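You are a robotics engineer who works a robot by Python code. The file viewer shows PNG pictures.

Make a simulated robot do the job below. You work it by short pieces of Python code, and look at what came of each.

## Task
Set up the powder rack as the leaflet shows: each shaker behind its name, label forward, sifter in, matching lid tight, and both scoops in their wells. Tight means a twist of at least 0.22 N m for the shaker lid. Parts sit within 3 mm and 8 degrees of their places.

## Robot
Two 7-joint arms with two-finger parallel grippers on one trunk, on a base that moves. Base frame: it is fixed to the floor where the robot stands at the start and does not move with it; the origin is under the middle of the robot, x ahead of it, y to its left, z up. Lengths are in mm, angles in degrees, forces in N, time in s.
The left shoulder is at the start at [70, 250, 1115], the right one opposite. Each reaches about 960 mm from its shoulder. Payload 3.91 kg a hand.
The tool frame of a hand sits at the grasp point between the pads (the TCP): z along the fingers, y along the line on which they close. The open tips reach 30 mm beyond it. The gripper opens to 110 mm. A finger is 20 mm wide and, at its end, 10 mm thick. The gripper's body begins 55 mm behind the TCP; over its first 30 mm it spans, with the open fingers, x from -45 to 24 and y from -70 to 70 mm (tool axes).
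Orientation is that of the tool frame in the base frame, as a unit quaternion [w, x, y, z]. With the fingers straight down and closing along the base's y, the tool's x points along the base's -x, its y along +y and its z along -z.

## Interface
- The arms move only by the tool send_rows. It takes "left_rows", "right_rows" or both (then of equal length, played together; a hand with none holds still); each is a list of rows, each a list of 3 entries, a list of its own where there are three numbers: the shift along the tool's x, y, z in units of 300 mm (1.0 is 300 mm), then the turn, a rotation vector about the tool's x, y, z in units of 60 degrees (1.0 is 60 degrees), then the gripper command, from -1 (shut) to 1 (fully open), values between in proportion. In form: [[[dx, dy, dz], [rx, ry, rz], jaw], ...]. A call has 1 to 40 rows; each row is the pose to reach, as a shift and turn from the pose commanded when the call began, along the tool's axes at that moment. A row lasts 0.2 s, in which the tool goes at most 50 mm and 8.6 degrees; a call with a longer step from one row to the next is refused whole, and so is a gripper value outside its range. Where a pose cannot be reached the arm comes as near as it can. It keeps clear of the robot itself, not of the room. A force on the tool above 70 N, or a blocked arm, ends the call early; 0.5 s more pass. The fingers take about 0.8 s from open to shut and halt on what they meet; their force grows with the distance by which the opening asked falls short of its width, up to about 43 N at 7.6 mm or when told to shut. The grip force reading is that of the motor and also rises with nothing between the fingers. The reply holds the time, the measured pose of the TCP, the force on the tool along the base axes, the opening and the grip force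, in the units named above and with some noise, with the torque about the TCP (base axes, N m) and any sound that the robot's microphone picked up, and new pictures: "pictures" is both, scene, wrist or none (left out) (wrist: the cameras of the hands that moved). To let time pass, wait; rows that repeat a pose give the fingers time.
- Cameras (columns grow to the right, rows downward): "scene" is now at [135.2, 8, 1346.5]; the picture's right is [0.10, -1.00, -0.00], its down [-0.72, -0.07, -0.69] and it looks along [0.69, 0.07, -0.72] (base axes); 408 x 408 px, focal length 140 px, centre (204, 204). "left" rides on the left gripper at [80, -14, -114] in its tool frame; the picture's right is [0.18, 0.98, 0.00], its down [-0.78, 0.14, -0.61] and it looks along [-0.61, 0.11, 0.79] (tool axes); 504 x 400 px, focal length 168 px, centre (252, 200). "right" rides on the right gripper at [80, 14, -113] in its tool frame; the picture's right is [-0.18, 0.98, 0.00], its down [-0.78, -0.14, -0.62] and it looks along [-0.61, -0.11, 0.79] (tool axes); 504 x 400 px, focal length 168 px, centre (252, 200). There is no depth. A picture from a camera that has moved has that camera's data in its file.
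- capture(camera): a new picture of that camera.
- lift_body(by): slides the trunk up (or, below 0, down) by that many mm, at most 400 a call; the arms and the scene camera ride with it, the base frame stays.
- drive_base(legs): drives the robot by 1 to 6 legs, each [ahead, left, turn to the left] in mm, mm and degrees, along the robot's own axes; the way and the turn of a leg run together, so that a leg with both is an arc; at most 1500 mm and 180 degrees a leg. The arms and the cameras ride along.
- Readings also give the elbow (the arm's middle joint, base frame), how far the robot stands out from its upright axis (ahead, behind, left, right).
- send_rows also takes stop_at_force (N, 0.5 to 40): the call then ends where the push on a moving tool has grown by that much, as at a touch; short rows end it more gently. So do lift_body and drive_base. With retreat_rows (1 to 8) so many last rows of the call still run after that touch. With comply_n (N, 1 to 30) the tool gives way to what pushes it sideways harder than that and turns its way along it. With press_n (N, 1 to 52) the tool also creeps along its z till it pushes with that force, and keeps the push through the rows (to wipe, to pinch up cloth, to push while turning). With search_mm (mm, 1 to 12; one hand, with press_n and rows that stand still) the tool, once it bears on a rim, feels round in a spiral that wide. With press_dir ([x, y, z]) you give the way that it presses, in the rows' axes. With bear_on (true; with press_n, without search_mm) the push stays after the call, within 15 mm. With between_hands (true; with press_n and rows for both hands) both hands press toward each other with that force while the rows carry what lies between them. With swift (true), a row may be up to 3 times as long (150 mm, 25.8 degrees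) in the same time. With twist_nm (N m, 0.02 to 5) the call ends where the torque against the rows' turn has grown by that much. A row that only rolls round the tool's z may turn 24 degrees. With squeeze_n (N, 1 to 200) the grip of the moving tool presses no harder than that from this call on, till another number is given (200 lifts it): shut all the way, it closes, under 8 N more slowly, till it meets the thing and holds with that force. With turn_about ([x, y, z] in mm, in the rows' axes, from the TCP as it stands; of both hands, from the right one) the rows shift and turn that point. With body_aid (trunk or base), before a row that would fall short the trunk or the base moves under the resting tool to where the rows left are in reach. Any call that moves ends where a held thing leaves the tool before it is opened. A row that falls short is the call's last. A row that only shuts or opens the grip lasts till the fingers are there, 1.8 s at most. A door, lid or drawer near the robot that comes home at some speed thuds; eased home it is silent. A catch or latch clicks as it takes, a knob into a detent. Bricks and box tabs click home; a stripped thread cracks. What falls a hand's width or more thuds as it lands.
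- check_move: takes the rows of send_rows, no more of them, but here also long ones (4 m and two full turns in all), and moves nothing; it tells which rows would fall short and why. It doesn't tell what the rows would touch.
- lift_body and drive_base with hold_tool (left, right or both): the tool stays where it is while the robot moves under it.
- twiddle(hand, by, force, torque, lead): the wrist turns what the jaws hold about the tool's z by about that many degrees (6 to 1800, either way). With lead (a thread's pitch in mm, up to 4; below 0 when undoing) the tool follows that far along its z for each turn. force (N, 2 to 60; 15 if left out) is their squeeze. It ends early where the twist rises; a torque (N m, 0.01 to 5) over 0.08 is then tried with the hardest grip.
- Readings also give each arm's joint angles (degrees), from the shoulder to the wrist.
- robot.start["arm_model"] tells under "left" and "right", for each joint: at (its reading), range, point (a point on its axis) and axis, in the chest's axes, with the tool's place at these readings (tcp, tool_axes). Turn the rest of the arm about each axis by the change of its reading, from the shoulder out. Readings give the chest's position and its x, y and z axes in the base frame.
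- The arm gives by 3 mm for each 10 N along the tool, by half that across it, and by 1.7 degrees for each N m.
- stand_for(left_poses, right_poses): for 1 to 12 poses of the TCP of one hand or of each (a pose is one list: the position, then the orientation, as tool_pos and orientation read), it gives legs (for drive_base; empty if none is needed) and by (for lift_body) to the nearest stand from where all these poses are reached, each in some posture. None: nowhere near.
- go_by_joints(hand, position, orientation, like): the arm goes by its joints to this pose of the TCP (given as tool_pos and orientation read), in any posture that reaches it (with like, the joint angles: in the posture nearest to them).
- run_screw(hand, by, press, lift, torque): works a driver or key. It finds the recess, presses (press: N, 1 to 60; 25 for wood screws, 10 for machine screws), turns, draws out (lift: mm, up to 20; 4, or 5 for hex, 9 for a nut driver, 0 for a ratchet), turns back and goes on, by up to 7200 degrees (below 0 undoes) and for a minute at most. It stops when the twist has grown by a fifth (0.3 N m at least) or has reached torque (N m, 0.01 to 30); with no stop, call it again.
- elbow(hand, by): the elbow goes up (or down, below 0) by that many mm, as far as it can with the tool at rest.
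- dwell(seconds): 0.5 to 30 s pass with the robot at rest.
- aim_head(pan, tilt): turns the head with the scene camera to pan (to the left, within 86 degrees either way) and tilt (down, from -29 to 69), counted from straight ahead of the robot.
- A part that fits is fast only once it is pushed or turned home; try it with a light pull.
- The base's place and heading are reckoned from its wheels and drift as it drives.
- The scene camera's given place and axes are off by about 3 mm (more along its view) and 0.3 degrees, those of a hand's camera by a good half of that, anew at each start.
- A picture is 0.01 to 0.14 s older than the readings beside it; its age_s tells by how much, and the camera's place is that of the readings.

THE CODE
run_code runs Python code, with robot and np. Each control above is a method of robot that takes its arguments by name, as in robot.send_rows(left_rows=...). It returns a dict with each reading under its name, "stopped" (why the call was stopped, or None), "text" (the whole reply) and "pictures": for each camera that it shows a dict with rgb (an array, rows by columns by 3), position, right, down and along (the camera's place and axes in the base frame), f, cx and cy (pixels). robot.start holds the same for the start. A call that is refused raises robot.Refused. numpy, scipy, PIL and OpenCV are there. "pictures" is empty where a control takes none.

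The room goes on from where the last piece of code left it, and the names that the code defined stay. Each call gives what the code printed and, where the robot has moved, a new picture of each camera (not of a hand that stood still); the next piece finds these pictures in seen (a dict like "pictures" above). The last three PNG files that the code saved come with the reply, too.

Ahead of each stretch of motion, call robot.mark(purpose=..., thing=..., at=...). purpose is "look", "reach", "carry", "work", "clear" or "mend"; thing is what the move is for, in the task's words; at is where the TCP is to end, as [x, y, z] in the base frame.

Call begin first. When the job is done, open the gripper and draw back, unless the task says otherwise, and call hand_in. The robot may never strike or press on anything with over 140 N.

Request:
begin()

```text
The code runs in /workdir/runs/start0.
time_s: 0.0
left_tool_pos: [560.4, 201.0, 1138.0]
left_orientation: [0.0, 0.0, 1.0, 0.0]
left_wrist_force: [-0.1, -0.5, 0.0]
left_wrist_torque: [0.0, -0.02, -0.01]
left_width: 110.0
left_grip_force: 0.0
left_joint angles: [98.4, 39.4, -68.4, 98.7, -78.8, 115.2, -117.0]
left_elbow: [386.5, 486.9, 1166.0]
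right_tool_pos: [397.3, -147.5, 1121.3]
right_orientation: [-0.001, 0.0, 1.0, 0.0]
right_wrist_force: [0.5, -0.4, 0.2]
right_wrist_torque: [0.03, 0.01, -0.02]
right_width: 110.0
right_grip_force: 0.0
right_joint angles: [94.1, 37.3, -58.6, 124.9, -66.4, 115.1, -86.3]
right_elbow: [394.9, -475.6, 1148.7]
trunk travel left (down, up): [-550.0, 390.0]
robot x, y, heading: [2.3, -0.8, 0.1]
stands out: [614.0, 290.0, 572.0, 561.0]
chest position: [3.9, -0.4, 1115.2]
chest axes: [[1.0, 0.0, -0.0039], [0.0, 1.0, -0.0001], [0.0039, 0.0001, 1.0]]
head pan, tilt: [5.6, 46.2]
at 0 s; pictures: scene, right, left
```

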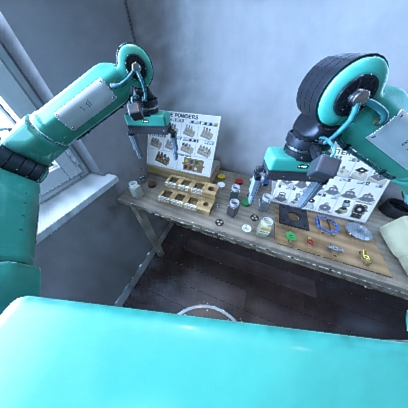

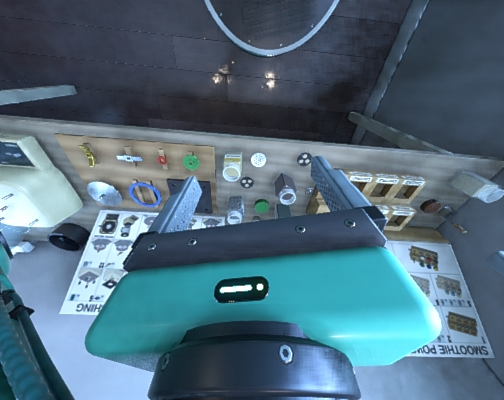

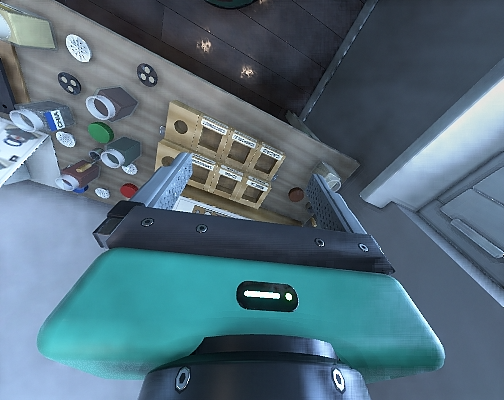

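```python
from PIL import Image
import cv2, json
print(robot.start.keys())
for k,v in robot.start['pictures'].items():
    print(k, {a:(b if a!='rgb' else b.shape) for a,b in v.items()})
print(robot.start['arm_model'])
def zoom(p,box,s,name):
    rgb=p['rgb'] if isinstance(p,dict) else p
    x0,y0,x1,y1=box
    im=Image.fromarray(np.asarray(rgb)[y0:y1,x0:x1]).resize((int((x1-x0)*s),int((y1-y0)*s)),Image.BICUBIC)
    im.save(name)
P=robot.start['pictures']
zoom(P['scene'],(110,100,310,260),6,'a.png')
zoom(P['left'],(0,0,360,240),4,'b.png')
zoom(P['right'],(200,130,504,370),4,'c.png')
```

```text
dict_keys(['stopped', 'text', 'time_s', 'left_tool_pos', 'left_orientation', 'left_wrist_force', 'left_wrist_torque', 'left_width', 'left_grip_force', 'left_joint angles', 'left_elbow', 'right_tool_pos', 'right_orientation', 'right_wrist_force', 'right_wrist_torque', 'right_width', 'right_grip_force', 'right_joint angles', 'right_elbow', 'trunk travel left (down, up)', 'robot x, y, heading', 'stands out', 'chest position', 'chest axes', 'head pan, tilt', 'pictures', 'arm_model'])
scene {'position': array([ 135.2,    8. , 1346.5]), 'right': array([ 9.710e-02, -9.953e-01, -2.000e-04]), 'down': array([-0.7213, -0.0702, -0.6891]), 'along': array([ 0.6858,  0.0671, -0.7247]), 'f': 140.2, 'cx': 204.0, 'cy': 204.0, 'age_s': 0.035, 'rgb': (408, 408, 3)}
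right {'position': array([ 318.3, -132.9, 1234.8]), 'right': array([ 1.772e-01,  9.842e-01, -1.000e-04]), 'down': array([ 0.7753, -0.1396,  0.6159]), 'along': array([ 0.6062, -0.1091, -0.7878]), 'f': 168.3, 'cx': 252.0, 'cy': 200.0, 'age_s': 0.045, 'rgb': (400, 504, 3)}
left {'position': array([ 481.7,  187.8, 1252.3]), 'right': array([-0.1779,  0.9841,  0.0011]), 'down': array([0.7757, 0.1394, 0.6154]), 'along': array([ 0.6055,  0.1104, -0.7882]), 'f': 168.3, 'cx': 252.0, 'cy': 200.0, 'age_s': 0.046, 'rgb': (400, 504, 3)}
{'left': {'at': [98.39, 39.36, -68.45, 98.68, -78.76, 115.22, -116.96], 'range': [[-66.0, 170.0], [-23.0, 147.0], [-147.0, 147.0], [2.0, 144.0], [-164.0, 164.0], [-115.0, 115.0], [-172.0, 172.0]], 'point': [[65.6, 174.3, 0.6], [65.6, 249.9, 0.6], [157.4, 325.9, 14.5], [382.0, 489.1, 56.0], [446.9, 404.0, 110.4], [549.2, 201.0, 218.3], [549.6, 201.0, 163.3]], 'axis': [[0.0, -1.0, -0.0001], [-0.1497, -0.0001, 0.9887], [-0.7645, -0.6341, -0.1158], [0.3696, -0.2839, -0.8848], [-0.4067, 0.8067, -0.4287], [0.8915, 0.453, 0.0068], [-0.0073, -0.0005, 1.0]], 'slides': [False, False, False, False, False, False, False], 'tcp': [550.6, 201.1, 28.3], 'tool_axes': [[-1.0, 0.0003, -0.0073], [0.0003, 1.0, 0.0005], [0.0073, 0.0005, -1.0]]}, 'right': {'at': [94.12, 37.35, -58.63, 124.88, -66.42, 115.1, -86.25], 'range': [[-66.0, 170.0], [-23.0, 147.0], [-147.0, 147.0], [2.0, 144.0], [-164.0, 164.0], [-115.0, 115.0], [-172.0, 172.0]], 'point': [[65.6, -174.5, 0.6], [65.6, -250.1, 0.6], [160.8, -322.9, 7.8], [392.3, -479.2, 35.8], [403.4, -374.4, 93.3], [387.8, -147.1, 199.9], [388.2, -147.1, 144.9]], 'axis': [[0.0, -1.0, -0.0001], [0.0757, 0.0001, -0.9971], [0.7927, -0.6066, 0.0601], [-0.3795, -0.414, 0.8274], [-0.0619, 0.9037, 0.4237], [-0.9979, -0.0652, -0.0069], [0.0069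, -0.0002, -1.0]], 'slides': [False, False, False, False, False, False, False], 'tcp': [389.1, -147.1, 9.9], 'tool_axes': [[-1.0, 0.0002, -0.0069], [0.0002, 1.0, -0.0002], [0.0069, -0.0002, -1.0]]}}
at 0 s; pictures: a.png, b.png, c.png
```

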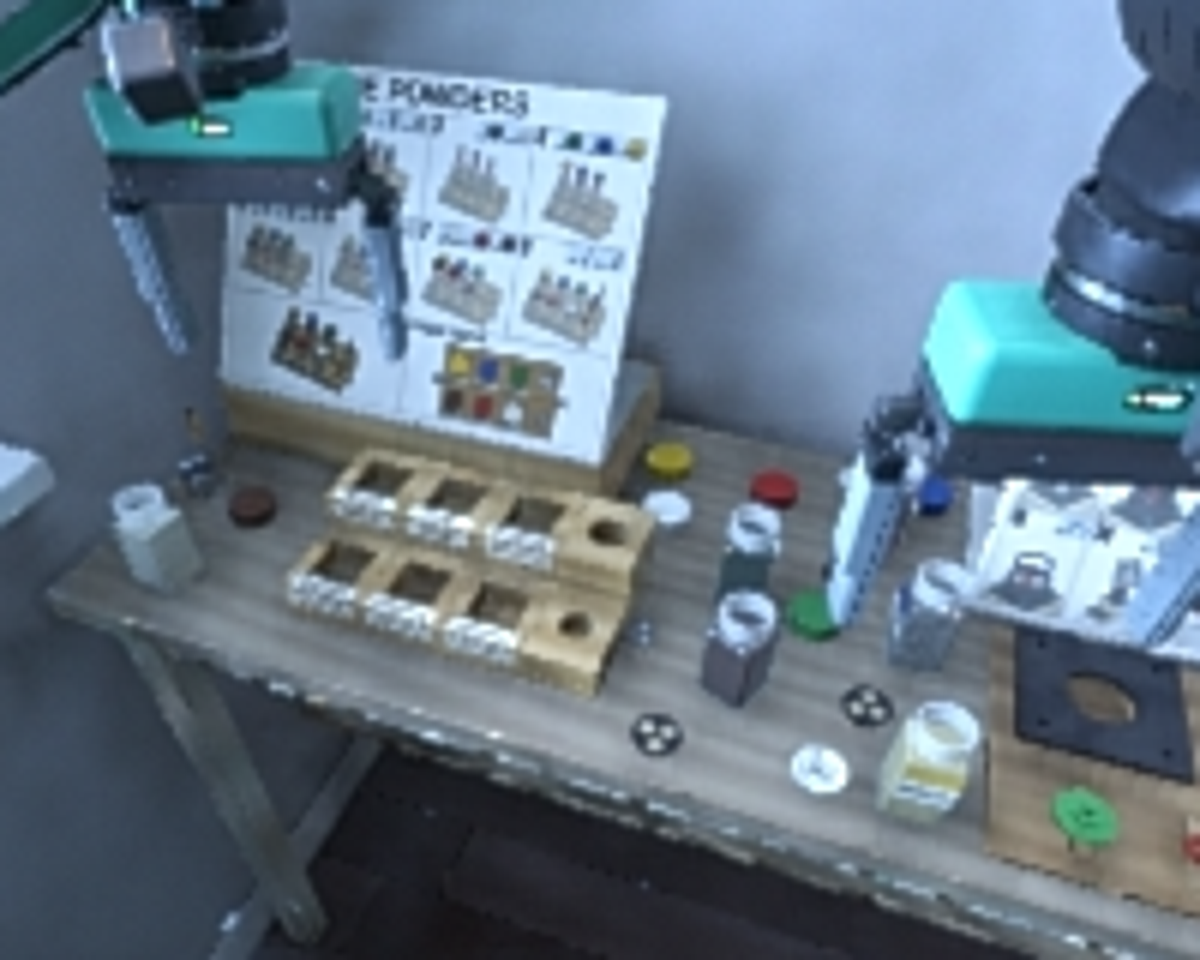

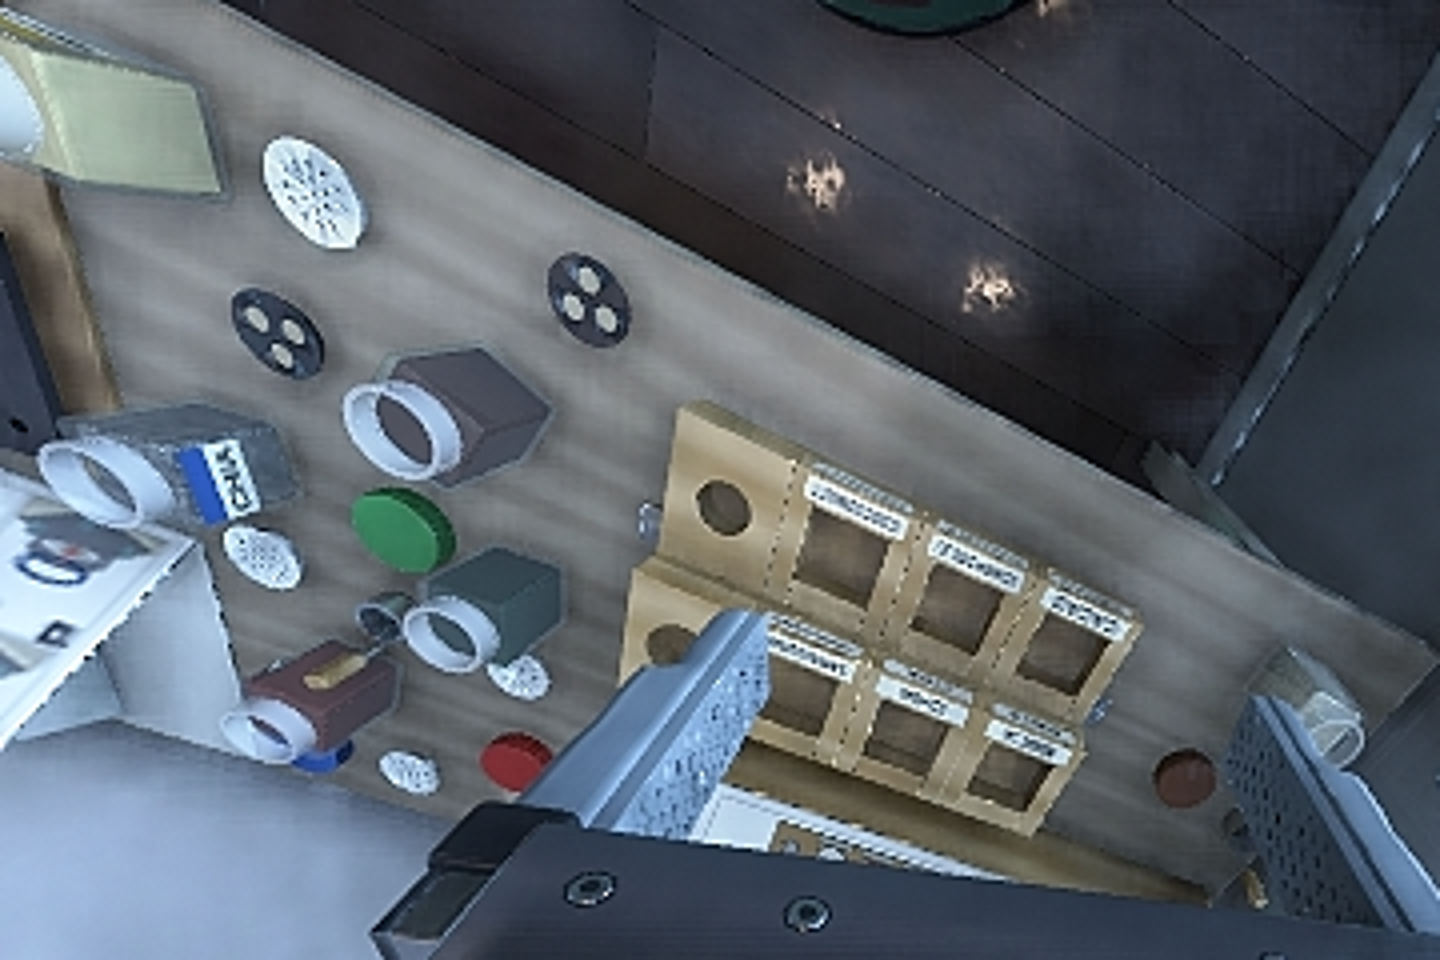

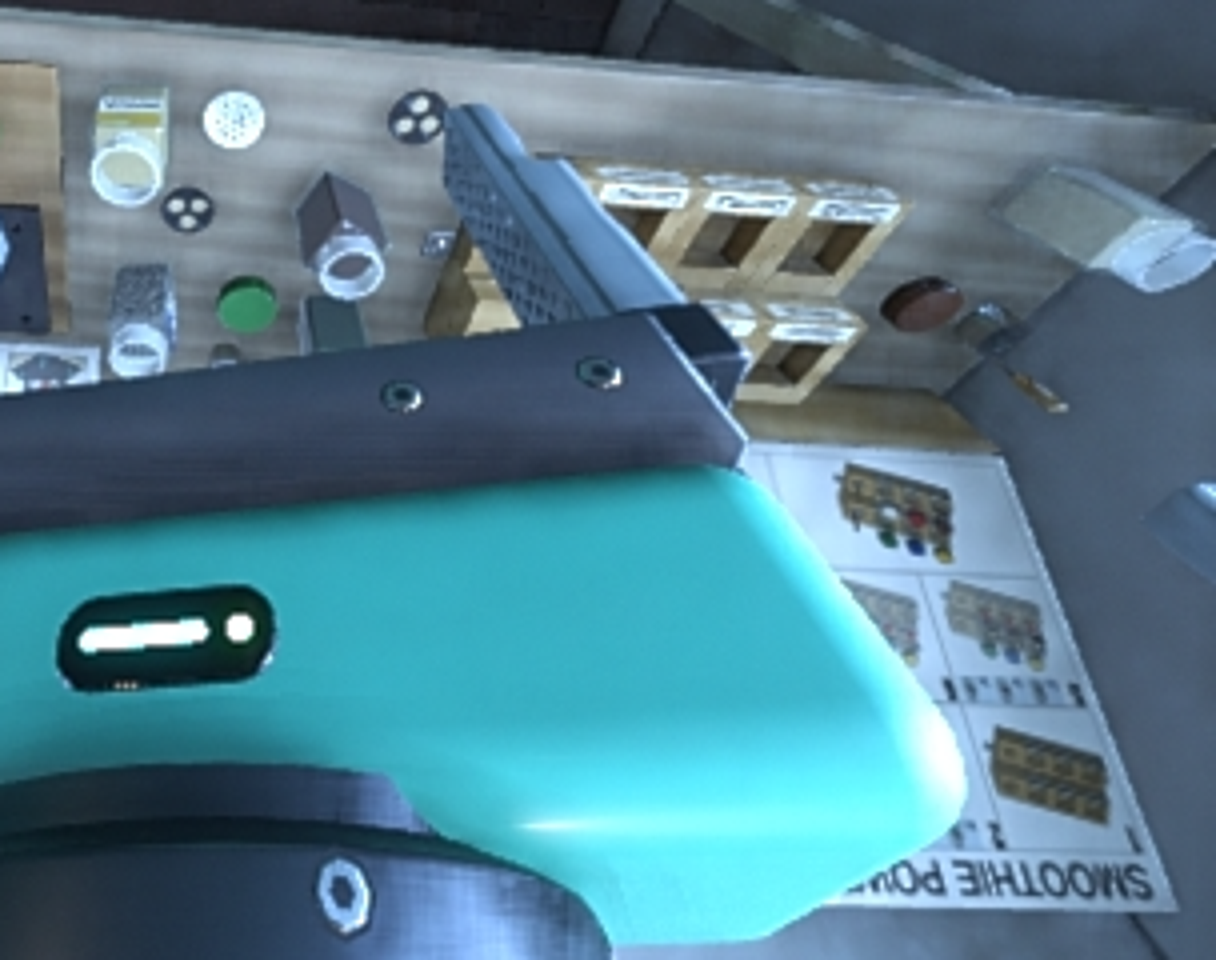

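```python
from scipy.spatial.transform import Rotation as Rot, Slerp
import time
def cap(cam,n=1):
    ps=[]
    for i in range(n):
        r=robot.capture(camera=cam)
        ps.append(r['pictures'][cam])
    p=dict(ps[-1])
    p['rgb']=np.clip(np.mean([q['rgb'].astype(float) for q in ps],0),0,255).astype(np.uint8)
    for k in ('position','right','down','along'):
        p[k]=np.mean([q[k] for q in ps],0)
    return p
def ray(p,u,v):
    d=np.array(p['along'])+np.array(p['right'])*(u-p['cx'])/p['f']+np.array(p['down'])*(v-p['cy'])/p['f']
    return np.array(p['position'],float),d/np.linalg.norm(d)
def onz(p,u,v,z):
    o,d=ray(p,u,v); return o+d*(z-o[2])/d[2]
def proj(p,X):
    X=np.asarray(X,float)-p['position']
    z=X@p['along']
    return np.stack([p['cx']+p['f']*(X@p['right'])/z,p['cy']+p['f']*(X@p['down'])/z],-1)
def tri(obs):
    A=np.zeros((3,3));b=np.zeros(3)
    for p,u,v in obs:
        o,d=ray(p,u,v);M=np.eye(3)-np.outer(d,d);A+=M;b+=M@o
    X=np.linalg.solve(A,b)
    return X,[np.round(proj(p,X)-[u,v],1) for p,u,v in obs]
np.set_printoptions(precision=1,suppress=True)
S0=cap('scene',6);L0=cap('left',6);R0=cap('right',6)
print(robot.capture(camera='scene')['text'])
pts={'black1':((656/6+110,733/6+100),(589/4,300/4),(418/4+200,117/4+130)),
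'white1':((820/6+110,768/6+100),(313/4,192/4),(234/4+200,119/4+130)),
'black2':((867/6+110,704/6+100),(277/4,333/4),(188/4+200,208/4+130)),
'brown':((252/6+110,502/6+100),(1184/4,780/4),(925/4+200,305/4+130))}
for k,(s,l,r) in pts.items():
    print(k,tri([(S0,*s),(L0,*l),(R0,*r)]))
zoom(S0,(110,100,310,260),6,'a.png')
zoom(L0,(0,0,360,240),4,'b.png')
```

```text
taken
black1 (array([532.1, -26.8, 810.6]), [array([0.3, 0. ]), array([0.2, 0.5]), array([ 0.5, -0.3])])
white1 (array([ 511. , -149.6,  812.1]), [array([ 0.1, -0.1]), array([0.1, 0.2]), array([ 0.1, -0.2])])
black2 (array([ 575.8, -193.9,  811.9]), [array([0.1, 0.1]), array([ 0.1, -0.1]), array([0.1, 0.2])])
brown (array([775.8, 386.6, 812.2]), [array([0.2, 0.5]), array([-0. ,  0.4]), array([0.9, 0.4])])
at 0 s; pictures: a.png, b.png
```

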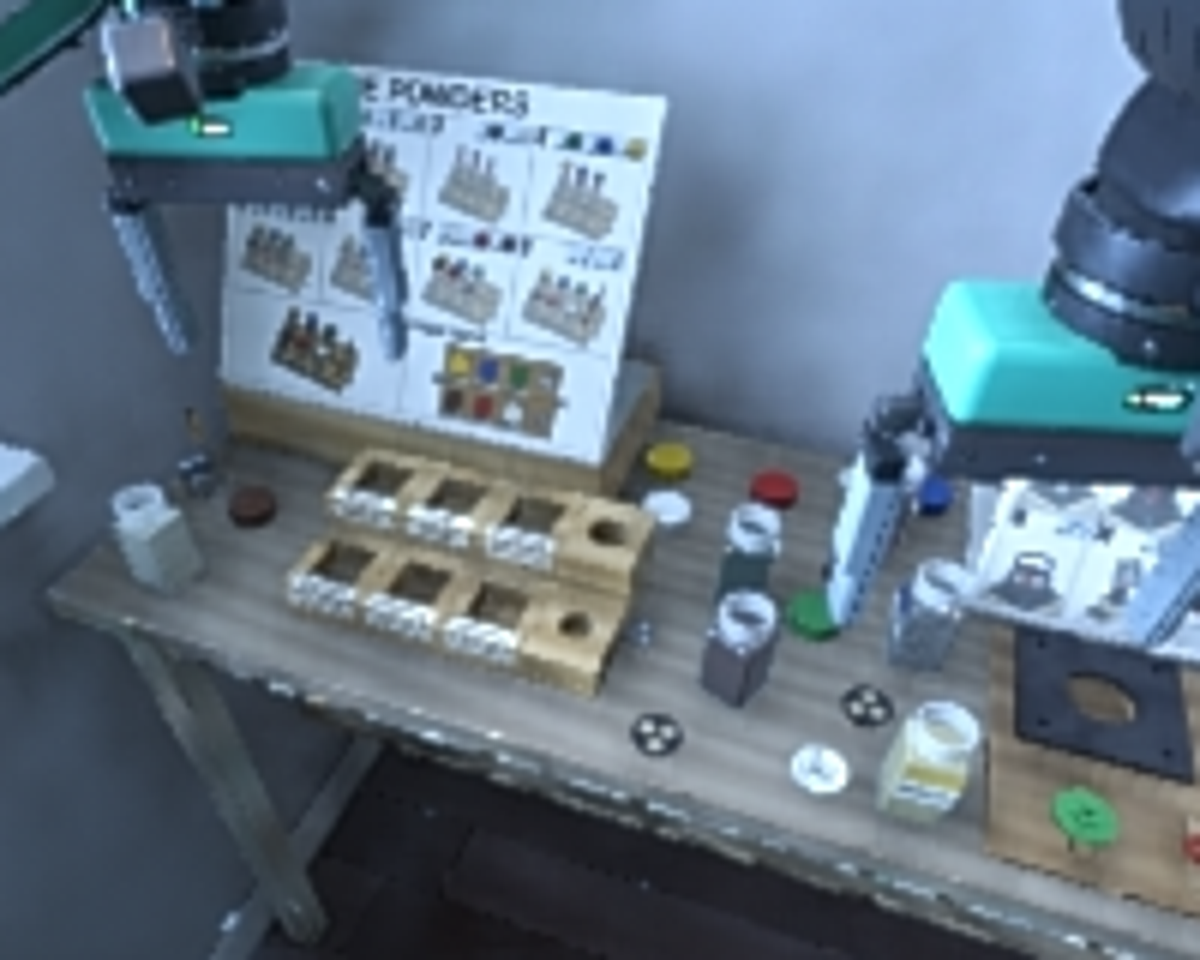

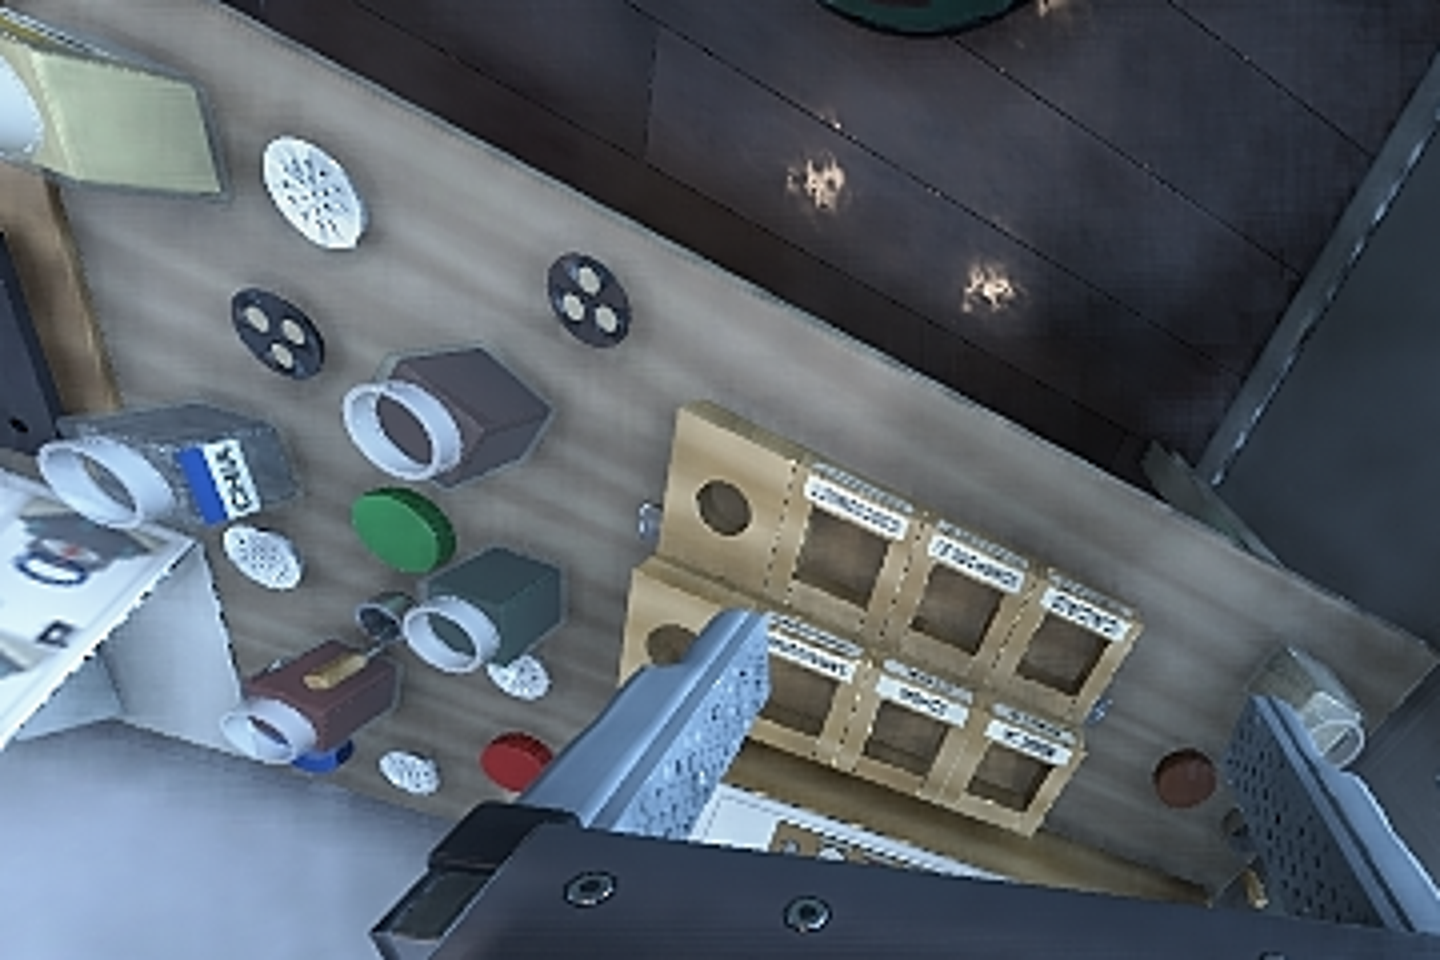

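```python
from PIL import ImageDraw
def plane(p,O,U,V,w,h,s):
    # O: top-left, U right, V down (unit), w,h mm, s px/mm
    us,vs=np.meshgrid(np.arange(int(w*s))/s,np.arange(int(h*s))/s)
    X=np.array(O,float)+us[...,None]*np.array(U,float)+vs[...,None]*np.array(V,float)
    uv=proj(p,X).astype(np.float32)
    z=(X-p['position'])@p['along']
    uv[z<1]=-100
    return cv2.remap(np.ascontiguousarray(p['rgb']),uv[...,0]-OFF,uv[...,1]-OFF,cv2.INTER_CUBIC)
OFF=0.5
def top(p,x0,x1,y0,y1,z,s,name=None,grid=50,marks=()):
    a=plane(p,[x1,y1,z],[0,-1,0],[-1,0,0],y1-y0,x1-x0,s)
    im=Image.fromarray(a);d=ImageDraw.Draw(im,'RGBA')
    if grid:
        for x in np.arange(np.ceil(x0/grid)*grid,x1,grid):
            d.line([(0,(x1-x)*s),(im.width,(x1-x)*s)],fill=(255,255,0,60));d.text((2,(x1-x)*s),'%d'%x,fill=(255,255,0,255))
        for y in np.arange(np.ceil(y0/grid)*grid,y1,grid):
            d.line([((y1-y)*s,0),((y1-y)*s,im.height)],fill=(255,255,0,60));d.text(((y1-y)*s+2,2),'%d'%y,fill=(255,255,0,255))
    for m in marks:
        u,v=(y1-m[1])*s,(x1-m[0])*s
        d.line([(u-5,v),(u+5,v)],fill=(255,0,0,255));d.line([(u,v-5),(u,v+5)],fill=(255,0,0,255))
        if len(m)>2: d.ellipse([u-m[2]*s,v-m[2]*s,u+m[2]*s,v+m[2]*s],outline=(255,0,0,255))
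    if name: im.save(name)
    return im
top(S0,380,1080,-400,650,808,1.3,'a.png')
top(L0,380,1080,-400,650,808,1.3,'b.png')
top(R0,380,1080,-400,650,808,1.3,'c.png')
def s(u,v): return (S0,u/6+110,v/6+100)
def l(u,v): return (L0,u/4,v/4)
def r(u,v): return (R0,u/4+200,v/4+130)
print('leaf BL',tri([s(221,380),r(1003,456)]))
print('leaf top view', tri([s(315,350),r(895,512)]))
print('well1',tri([s(574,623),l(723,506)]))
print('well2',tri([s(607,532),l(675,648)]))
print('cacao',tri([s(342,562),l(1058,660),r(820,248)]))
print('maca',tri([s(385,480),l(1008,778),r(790,365)]))
print('jar dark top',tri([s(747,612),l(402,430),r(351,270)]))
print('jar chia top',tri([s(942,578),l(92,482),r(137,354)]))
print('jar green top',tri([s(755,522),l(445,630)]))
print('jar left top',tri([s(138,500),l(1338,740),r(1175,262)]))
```

```text
leaf BL (array([903.2, 450.9, 875.1]), [array([-0. ,  0.1]), array([0. , 0.1])])
leaf top view (array([908.8, 341.6, 912.5]), [array([-0.,  0.]), array([0., 0.])])
well1 (array([613.7,  46.2, 843.3]), [array([ 0.1, -0. ]), array([ 0.2, -0.1])])
well2 (array([689.2,  24.7, 879.8]), [array([ 0.1, -0.1]), array([ 0.3, -0.2])])
cacao (array([680. , 260.8, 830.9]), [array([0.6, 0.2]), array([0.7, 0.1]), array([0.7, 0.1])])
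maca (array([756.1, 237.4, 870.3]), [array([-0.1, -0.2]), array([-0.1,  0.1]), array([-0.2, -0.5])])
jar dark top (array([592.1, -87.5, 889.5]), [array([0.1, 0.3]), array([-0.3,  0.6]), array([ 0.5, -0.1])])
jar chia top (array([ 640.5, -241. ,  893.3]), [array([0.2, 0.3]), array([ 0.5, -0.4]), array([0.4, 0.8])])
jar green top (array([694.6, -97.2, 894.1]), [array([-0.2,  0.2]), array([-0.5,  0.4])])
jar left top (array([680.3, 436.6, 887. ]), [array([-0.2,  0.3]), array([-1.7,  1.1]), array([ 2. , -0.6])])
at 0 s; pictures: a.png, b.png, c.png
```

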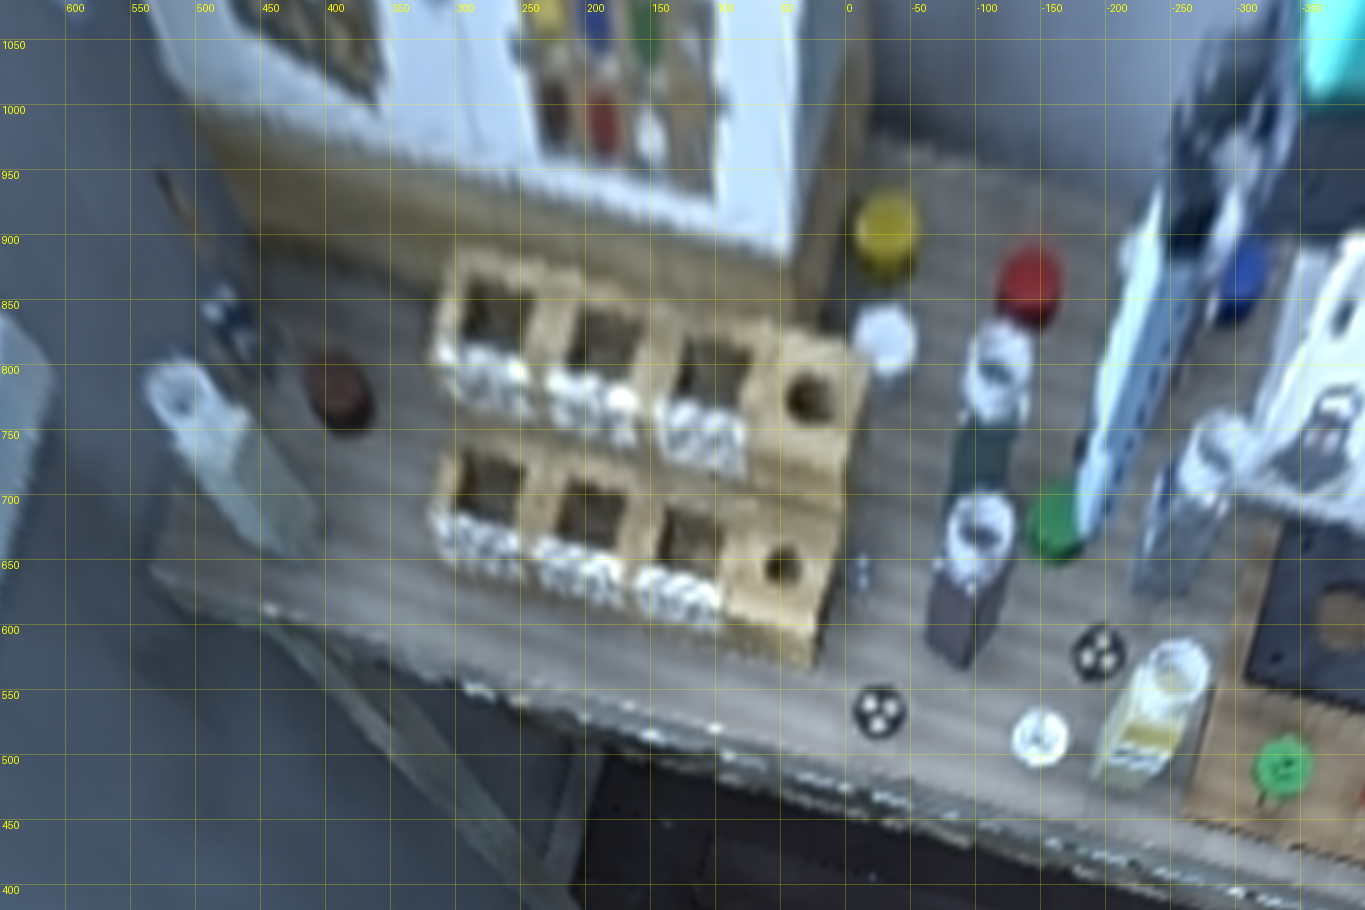

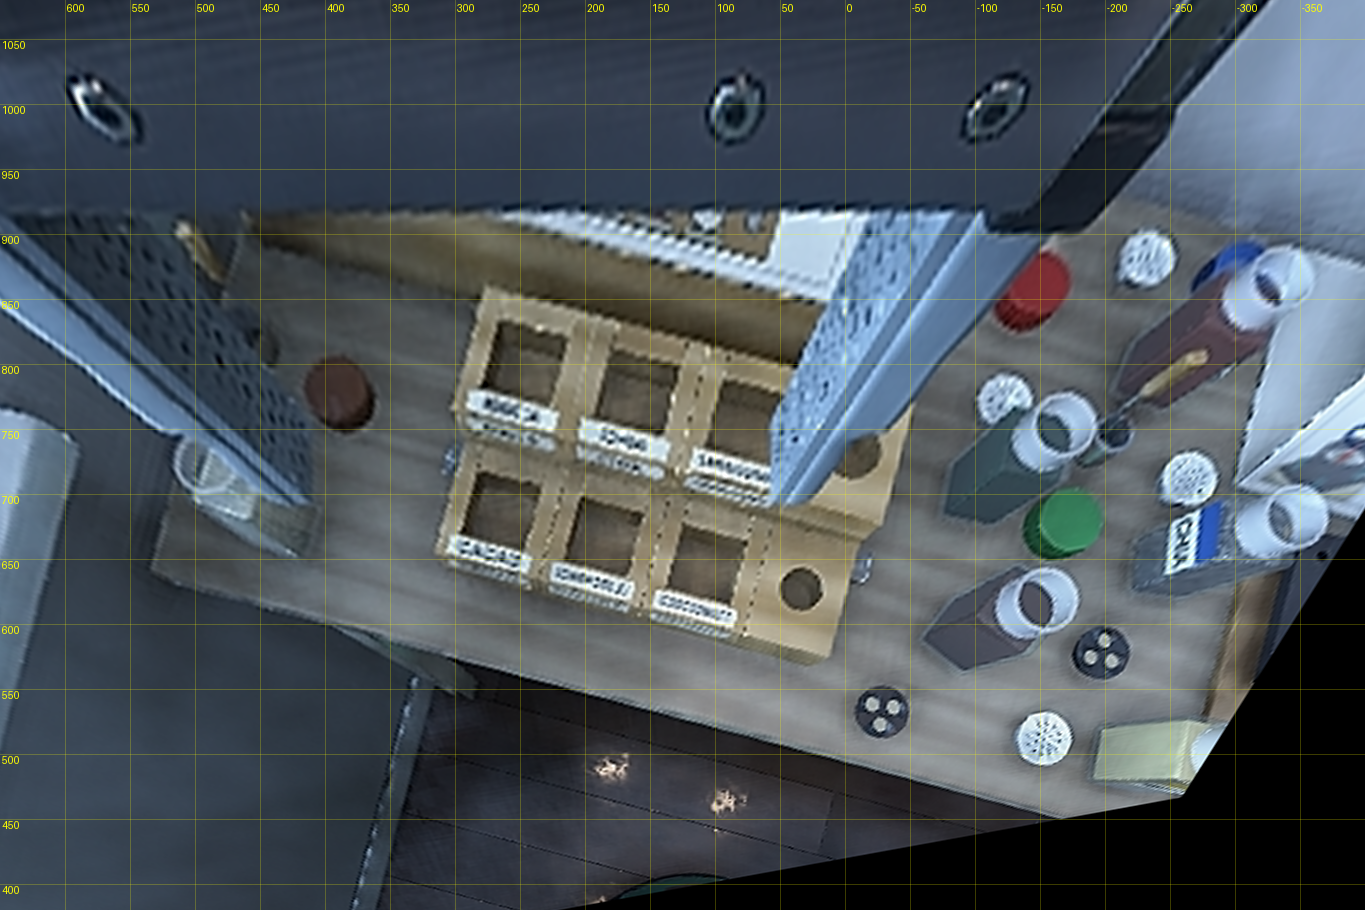

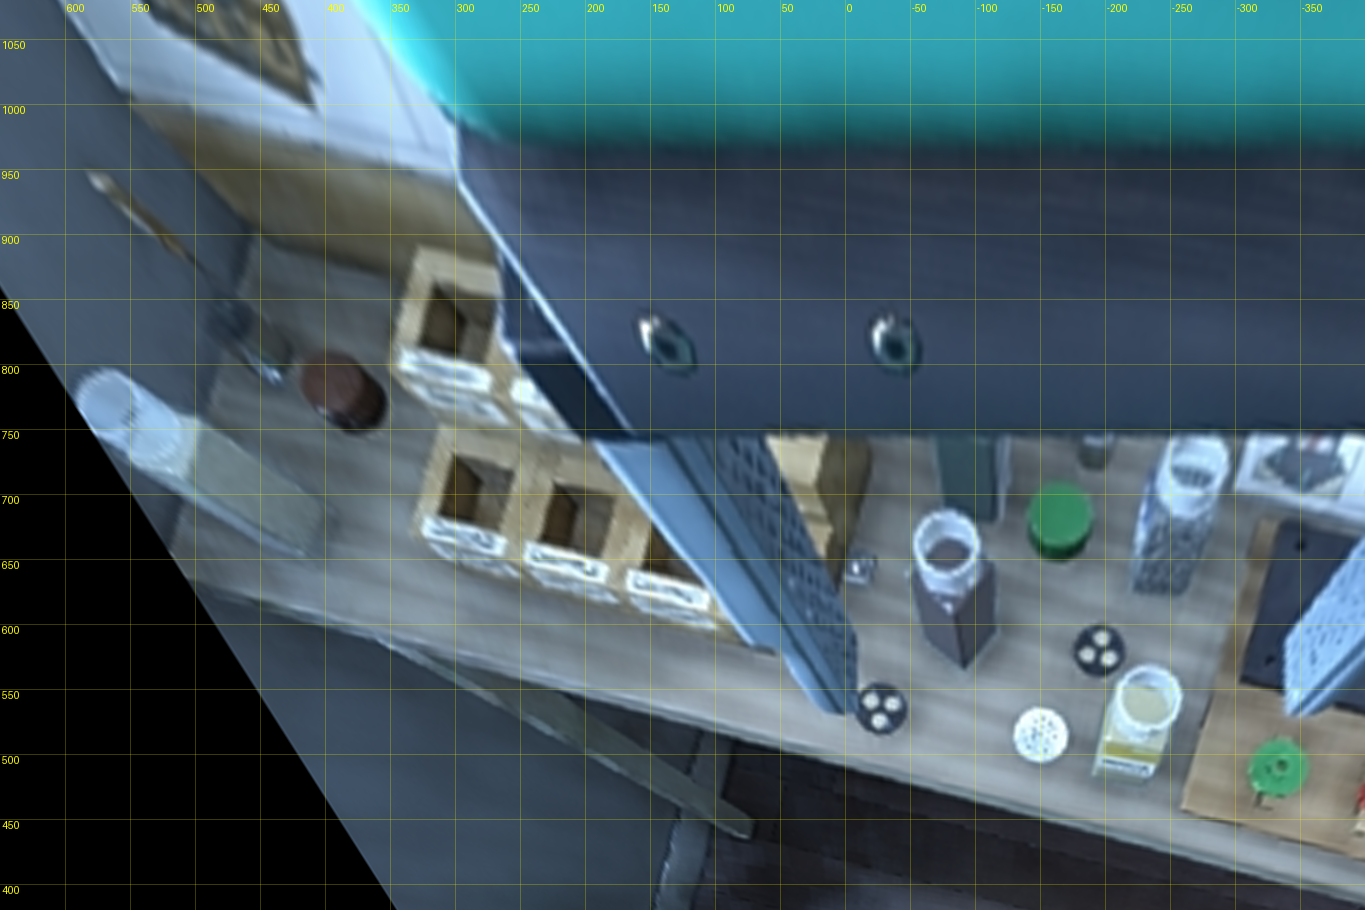

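```python
zoom(S0,(0,0,250,340),4,'a.png')
zoom(L0,(250,0,504,300),4,'b.png')
zoom(R0,(180,0,504,300),4,'c.png')
print(robot.start['text'])
```

```text
time_s: 0.0
left_tool_pos: [560.4, 201.0, 1138.0]
left_orientation: [0.0, 0.0, 1.0, 0.0]
left_wrist_force: [-0.1, -0.5, 0.0]
left_wrist_torque: [0.0, -0.02, -0.01]
left_width: 110.0
left_grip_force: 0.0
left_joint angles: [98.4, 39.4, -68.4, 98.7, -78.8, 115.2, -117.0]
left_elbow: [386.5, 486.9, 1166.0]
right_tool_pos: [397.3, -147.5, 1121.3]
right_orientation: [-0.001, 0.0, 1.0, 0.0]
right_wrist_force: [0.5, -0.4, 0.2]
right_wrist_torque: [0.03, 0.01, -0.02]
right_width: 110.0
right_grip_force: 0.0
right_joint angles: [94.1, 37.3, -58.6, 124.9, -66.4, 115.1, -86.3]
right_elbow: [394.9, -475.6, 1148.7]
trunk travel left (down, up): [-550.0, 390.0]
robot x, y, heading: [2.3, -0.8, 0.1]
stands out: [614.0, 290.0, 572.0, 561.0]
chest position: [3.9, -0.4, 1115.2]
chest axes: [[1.0, 0.0, -0.0039], [0.0, 1.0, -0.0001], [0.0039, 0.0001, 1.0]]
head pan, tilt: [5.6, 46.2]
at 0 s; pictures: a.png, b.png, c.png
```

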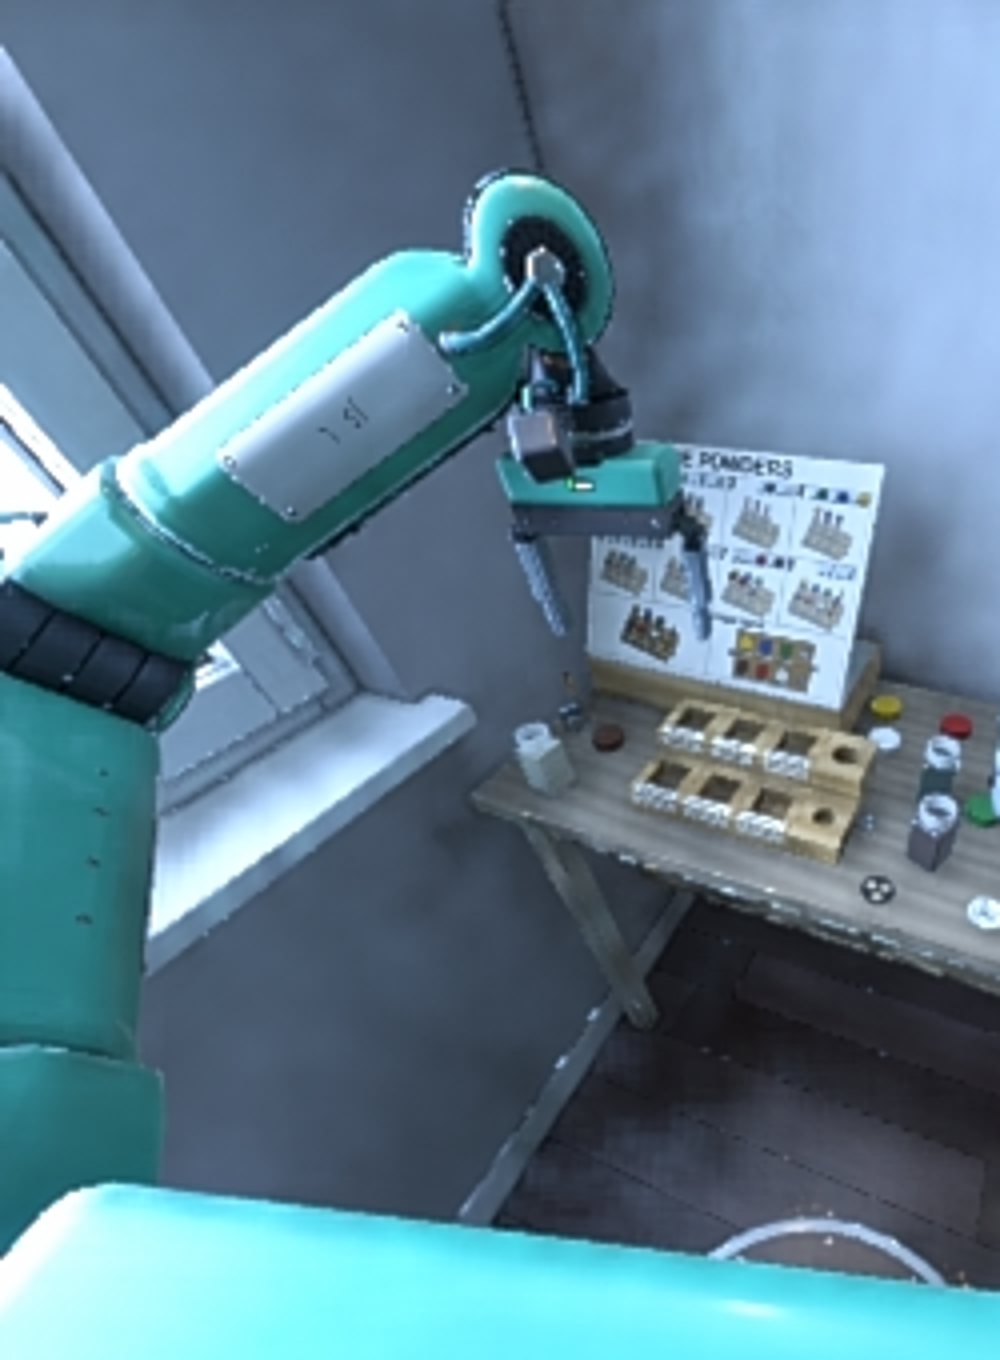

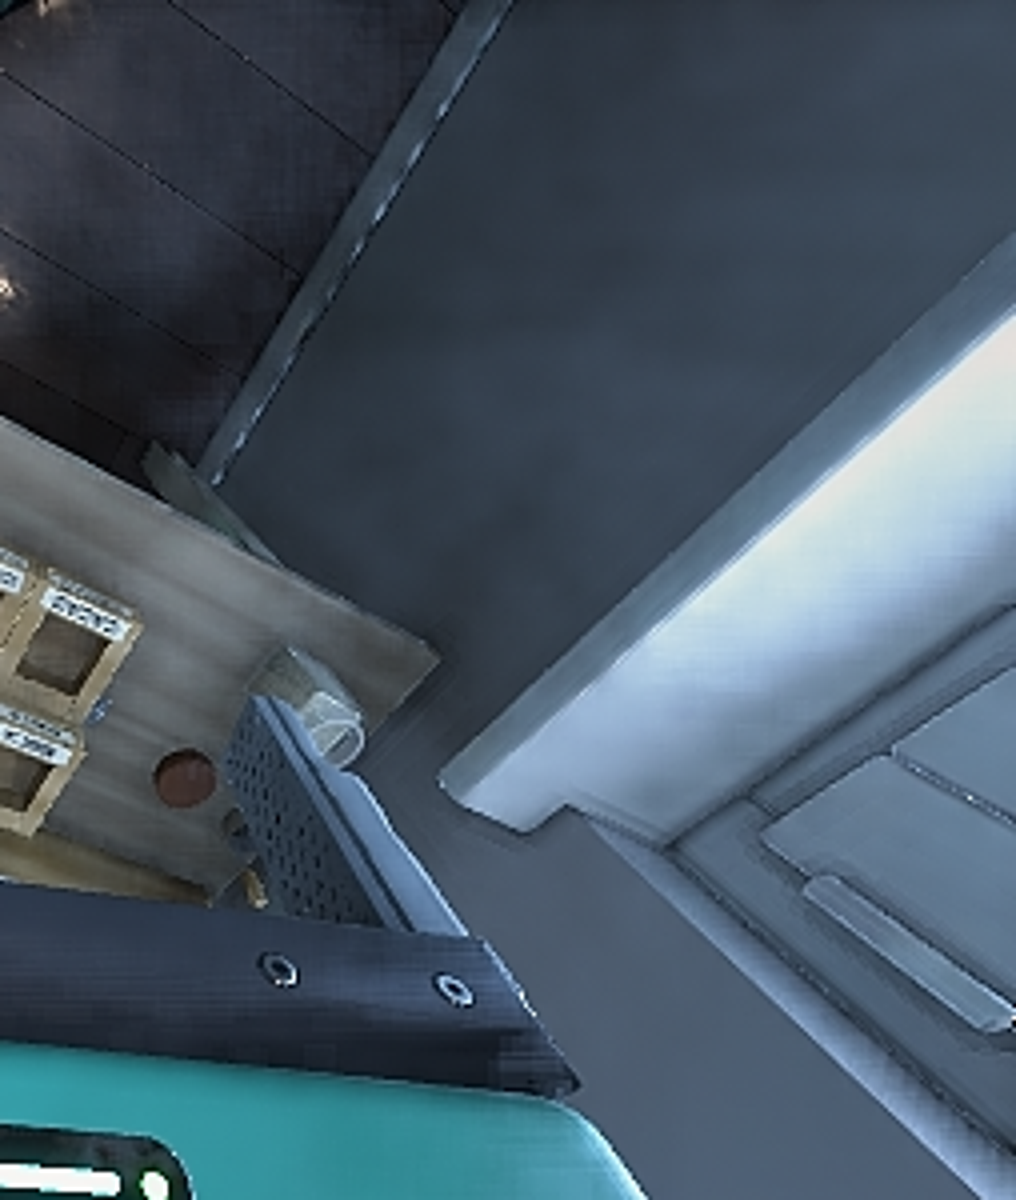

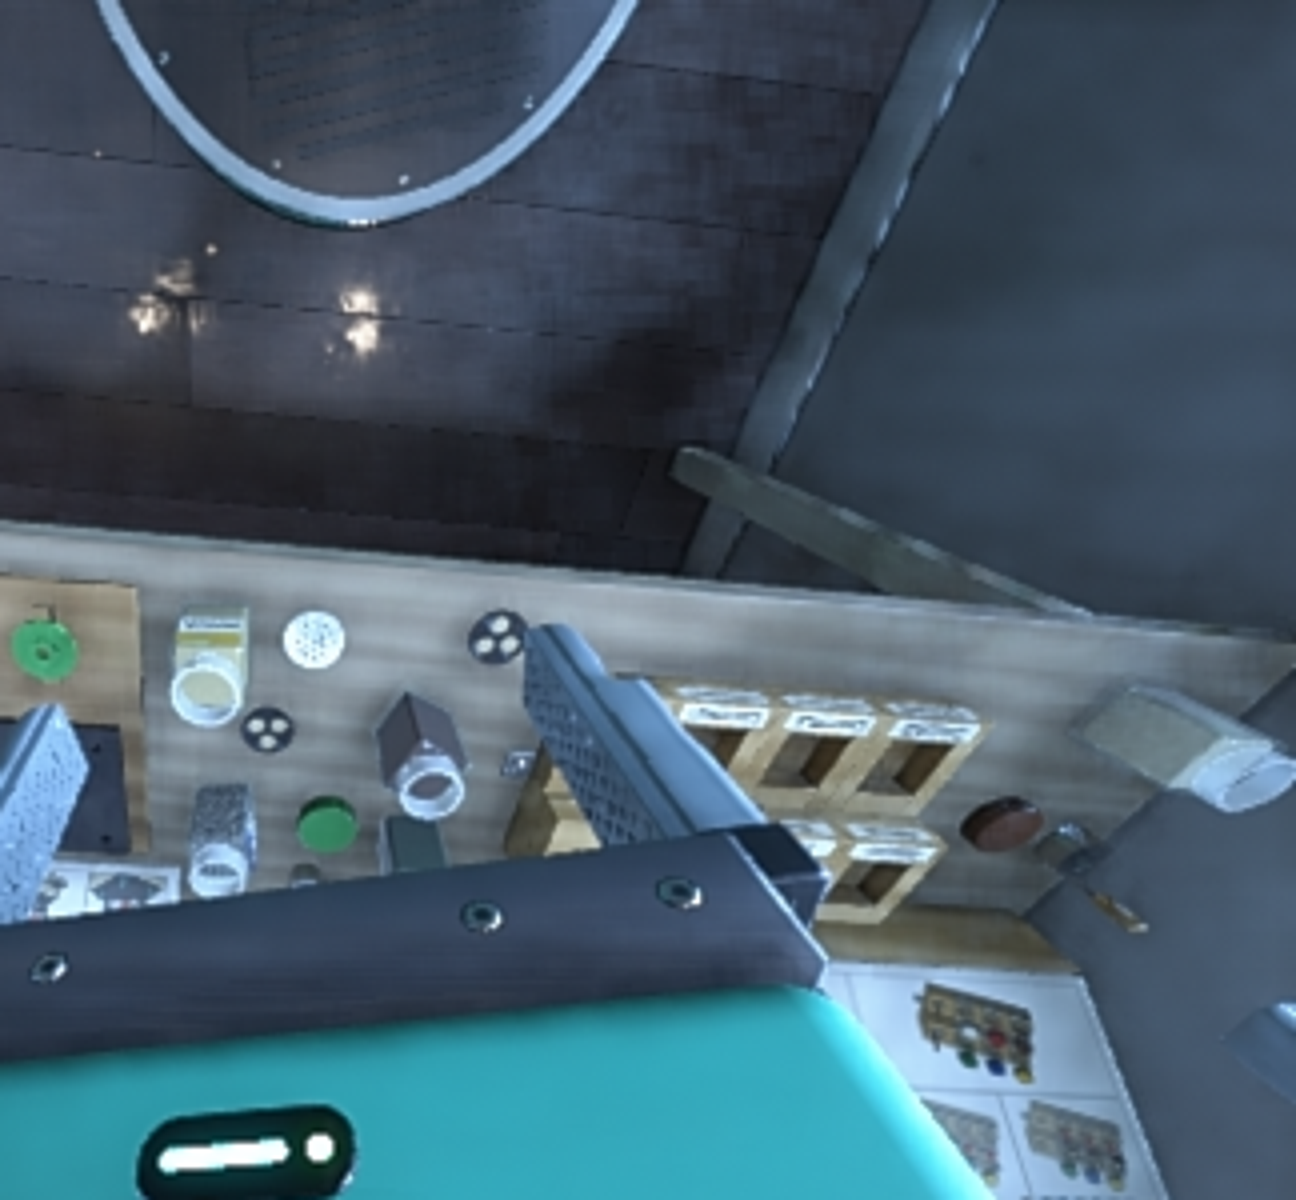

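```python
s2=lambda u,v:(S0,u/4,v/4)
l2=lambda u,v:(L0,u/4+250,v/4)
r2=lambda u,v:(R0,u/4+180,v/4)
print('table corner',tri([s2(470,795),l2(440,657)]))
print('sill corner top',tri([s2(471,707),l2(458,799)]))
print('sill/wall',tri([s2(434,695),l2(525,833)]))
print('wall floor',onz(*l2(460,10),0),onz(*l2(200,465),0),onz(*r2(930,0),0),onz(*r2(683,570),0))
print('table edge',onz(*r2(0,522),805),onz(*r2(600,572),805),onz(*r2(1290,640),805),onz(*l2(0,415),805))
print('back edge',onz(*s(670,420),805),onz(*s(840,460),805))
print('leaf TL', onz(*r(1178,911),1170))
print('base front',tri([s2(828,1218),r2(400,215)]))
zs=tri([s2(471,707),l2(458,799)])[0][2]
print('sill edge',onz(*l2(1016,310),zs))
```

```text
table corner (array([640.5, 535.9, 805.4]), [array([0.2, 0.1]), array([0.5, 0. ])])
sill corner top (array([683.2, 505. , 924.7]), [array([-0.3, -0.1]), array([-0.6, -0.2])])
sill/wall (array([698.4, 560.7, 928.4]), [array([-0.1, -0. ]), array([-0.2, -0.1])])
wall floor [129.8 691.8   0. ] [674.9 556.    0. ] [199.6 675.8   0. ] [869.1 505.4   0. ]
table edge [ 405.  -327.8  805. ] [501.9  37.2 805. ] [633.7 506.  805. ] [546.  195.2 805. ]
back edge [982.9 -32.1 805. ] [ 922.4 -217.4  805. ]
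leaf TL [ 806.9  229.5 1170. ]
base front (array([290.6,   2.4, 229.2]), [array([0.2, 0.3]), array([0.4, 0.3])])
sill edge [421.9 581.2 924.7]
at 0 s; pictures: none, as the robot has not moved
```

```python
from scipy.optimize import least_squares
def leaf(q):
    O=q[:3];th,ti,w,h=q[3:]
    e1=np.array([np.cos(th),np.sin(th),0]);e2=np.array([-np.sin(th),np.cos(th),0]);up=np.array([0,0,1])*np.cos(ti)+e1*np.sin(ti)
    return O,O-e2*w,O-e2*w+up*h,O+up*h
def res(q):
    BL,BR,TR,TL=leaf(q);o=[]
    for X,(p,u,v) in [(BL,s(221,380)),(BR,s(600,465)),(TR,s(667,96)),(BL,r(1003,456)),(TL,r(1178,911))]:
        o+=list(proj(p,X)-[u,v])
    return o
q=least_squares(res,[903,451,875,-.26,.3,420,300]);LQ=q.x;print(q.x[:3],np.degrees(q.x[3:5]),q.x[5:],q.fun,leaf(q.x))
AM=robot.start['arm_model']
def fk(h,q,chest=(0,0,1115.2),full=False):
    m=AM[h];R=np.eye(3);t=np.zeros(3);pts=[]
    for i in range(7):
        ax=np.array(m['axis'][i]);ax=ax/np.linalg.norm(ax);p=np.array(m['point'][i])
        pts.append(R@p+t+chest)
        Ri=Rot.from_rotvec(ax*np.radians(q[i]-m['at'][i])).as_matrix()
        t=R@(p-Ri@p)+t;R=R@Ri
    T=R@np.array(m['tcp'])+t+chest;A=R@np.array(m['tool_axes']).T
    return (T,A,np.array(pts)) if full else (T,A)
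print(fk('left',AM['left']['at'],full=True))
print(fk('right',[0]*7,full=True))
print(robot.check_move(left_rows=[[[-0.3,0,0.3],[0,0,0],1]]))
print('grip housing',tri([s2(497,460),l2(600,1100)]))
```

```text
[906.9 454.9 872. ] [-14.6  30.5] [429.8 308. ] [-0.2  0.1 -0.1 -0.4  0.1  0.5 -0.1 -0.1 -0.   0.2] (array([906.9, 454.9, 872. ]), array([798.7,  39. , 872. ]), array([ 950.2,   -0.4, 1137.2]), array([1058.4,  415.5, 1137.2]))
(array([ 550.6,  201.1, 1143.5]), array([[-1.,  0.,  0.],
       [ 0.,  1.,  0.],
       [-0.,  0., -1.]]), array([[  65.6,  174.3, 1115.8],
       [  65.6,  249.9, 1115.8],
       [ 157.4,  325.9, 1129.7],
       [ 382. ,  489.1, 1171.2],
       [ 446.9,  404. , 1225.6],
       [ 549.2,  201. , 1333.5],
       [ 549.6,  201. , 1278.5]]))
(array([  69.2, -249.8,  155.8]), array([[-1., -0.,  0.],
       [-0.,  1.,  0.],
       [-0.,  0., -1.]]), array([[  65.6, -174.5, 1115.8],
       [  65.6, -250.1, 1115.8],
       [  66.1, -250. ,  995.7],
       [  87.1, -250. ,  715.8],
       [  67.6, -249.9,  597.3],
       [  68.5, -249.9,  345.8],
       [  68.7, -249.9,  290.8]]))
{'stopped': None, 'text': 'every row is in reach', 'every row is in reach': '', 'pictures': {}}
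grip housing (array([ 518.1,  241.2, 1237. ]), [array([3.4, 3.9]), array([45.6, 35.5])])
at 0 s; pictures: scene
```

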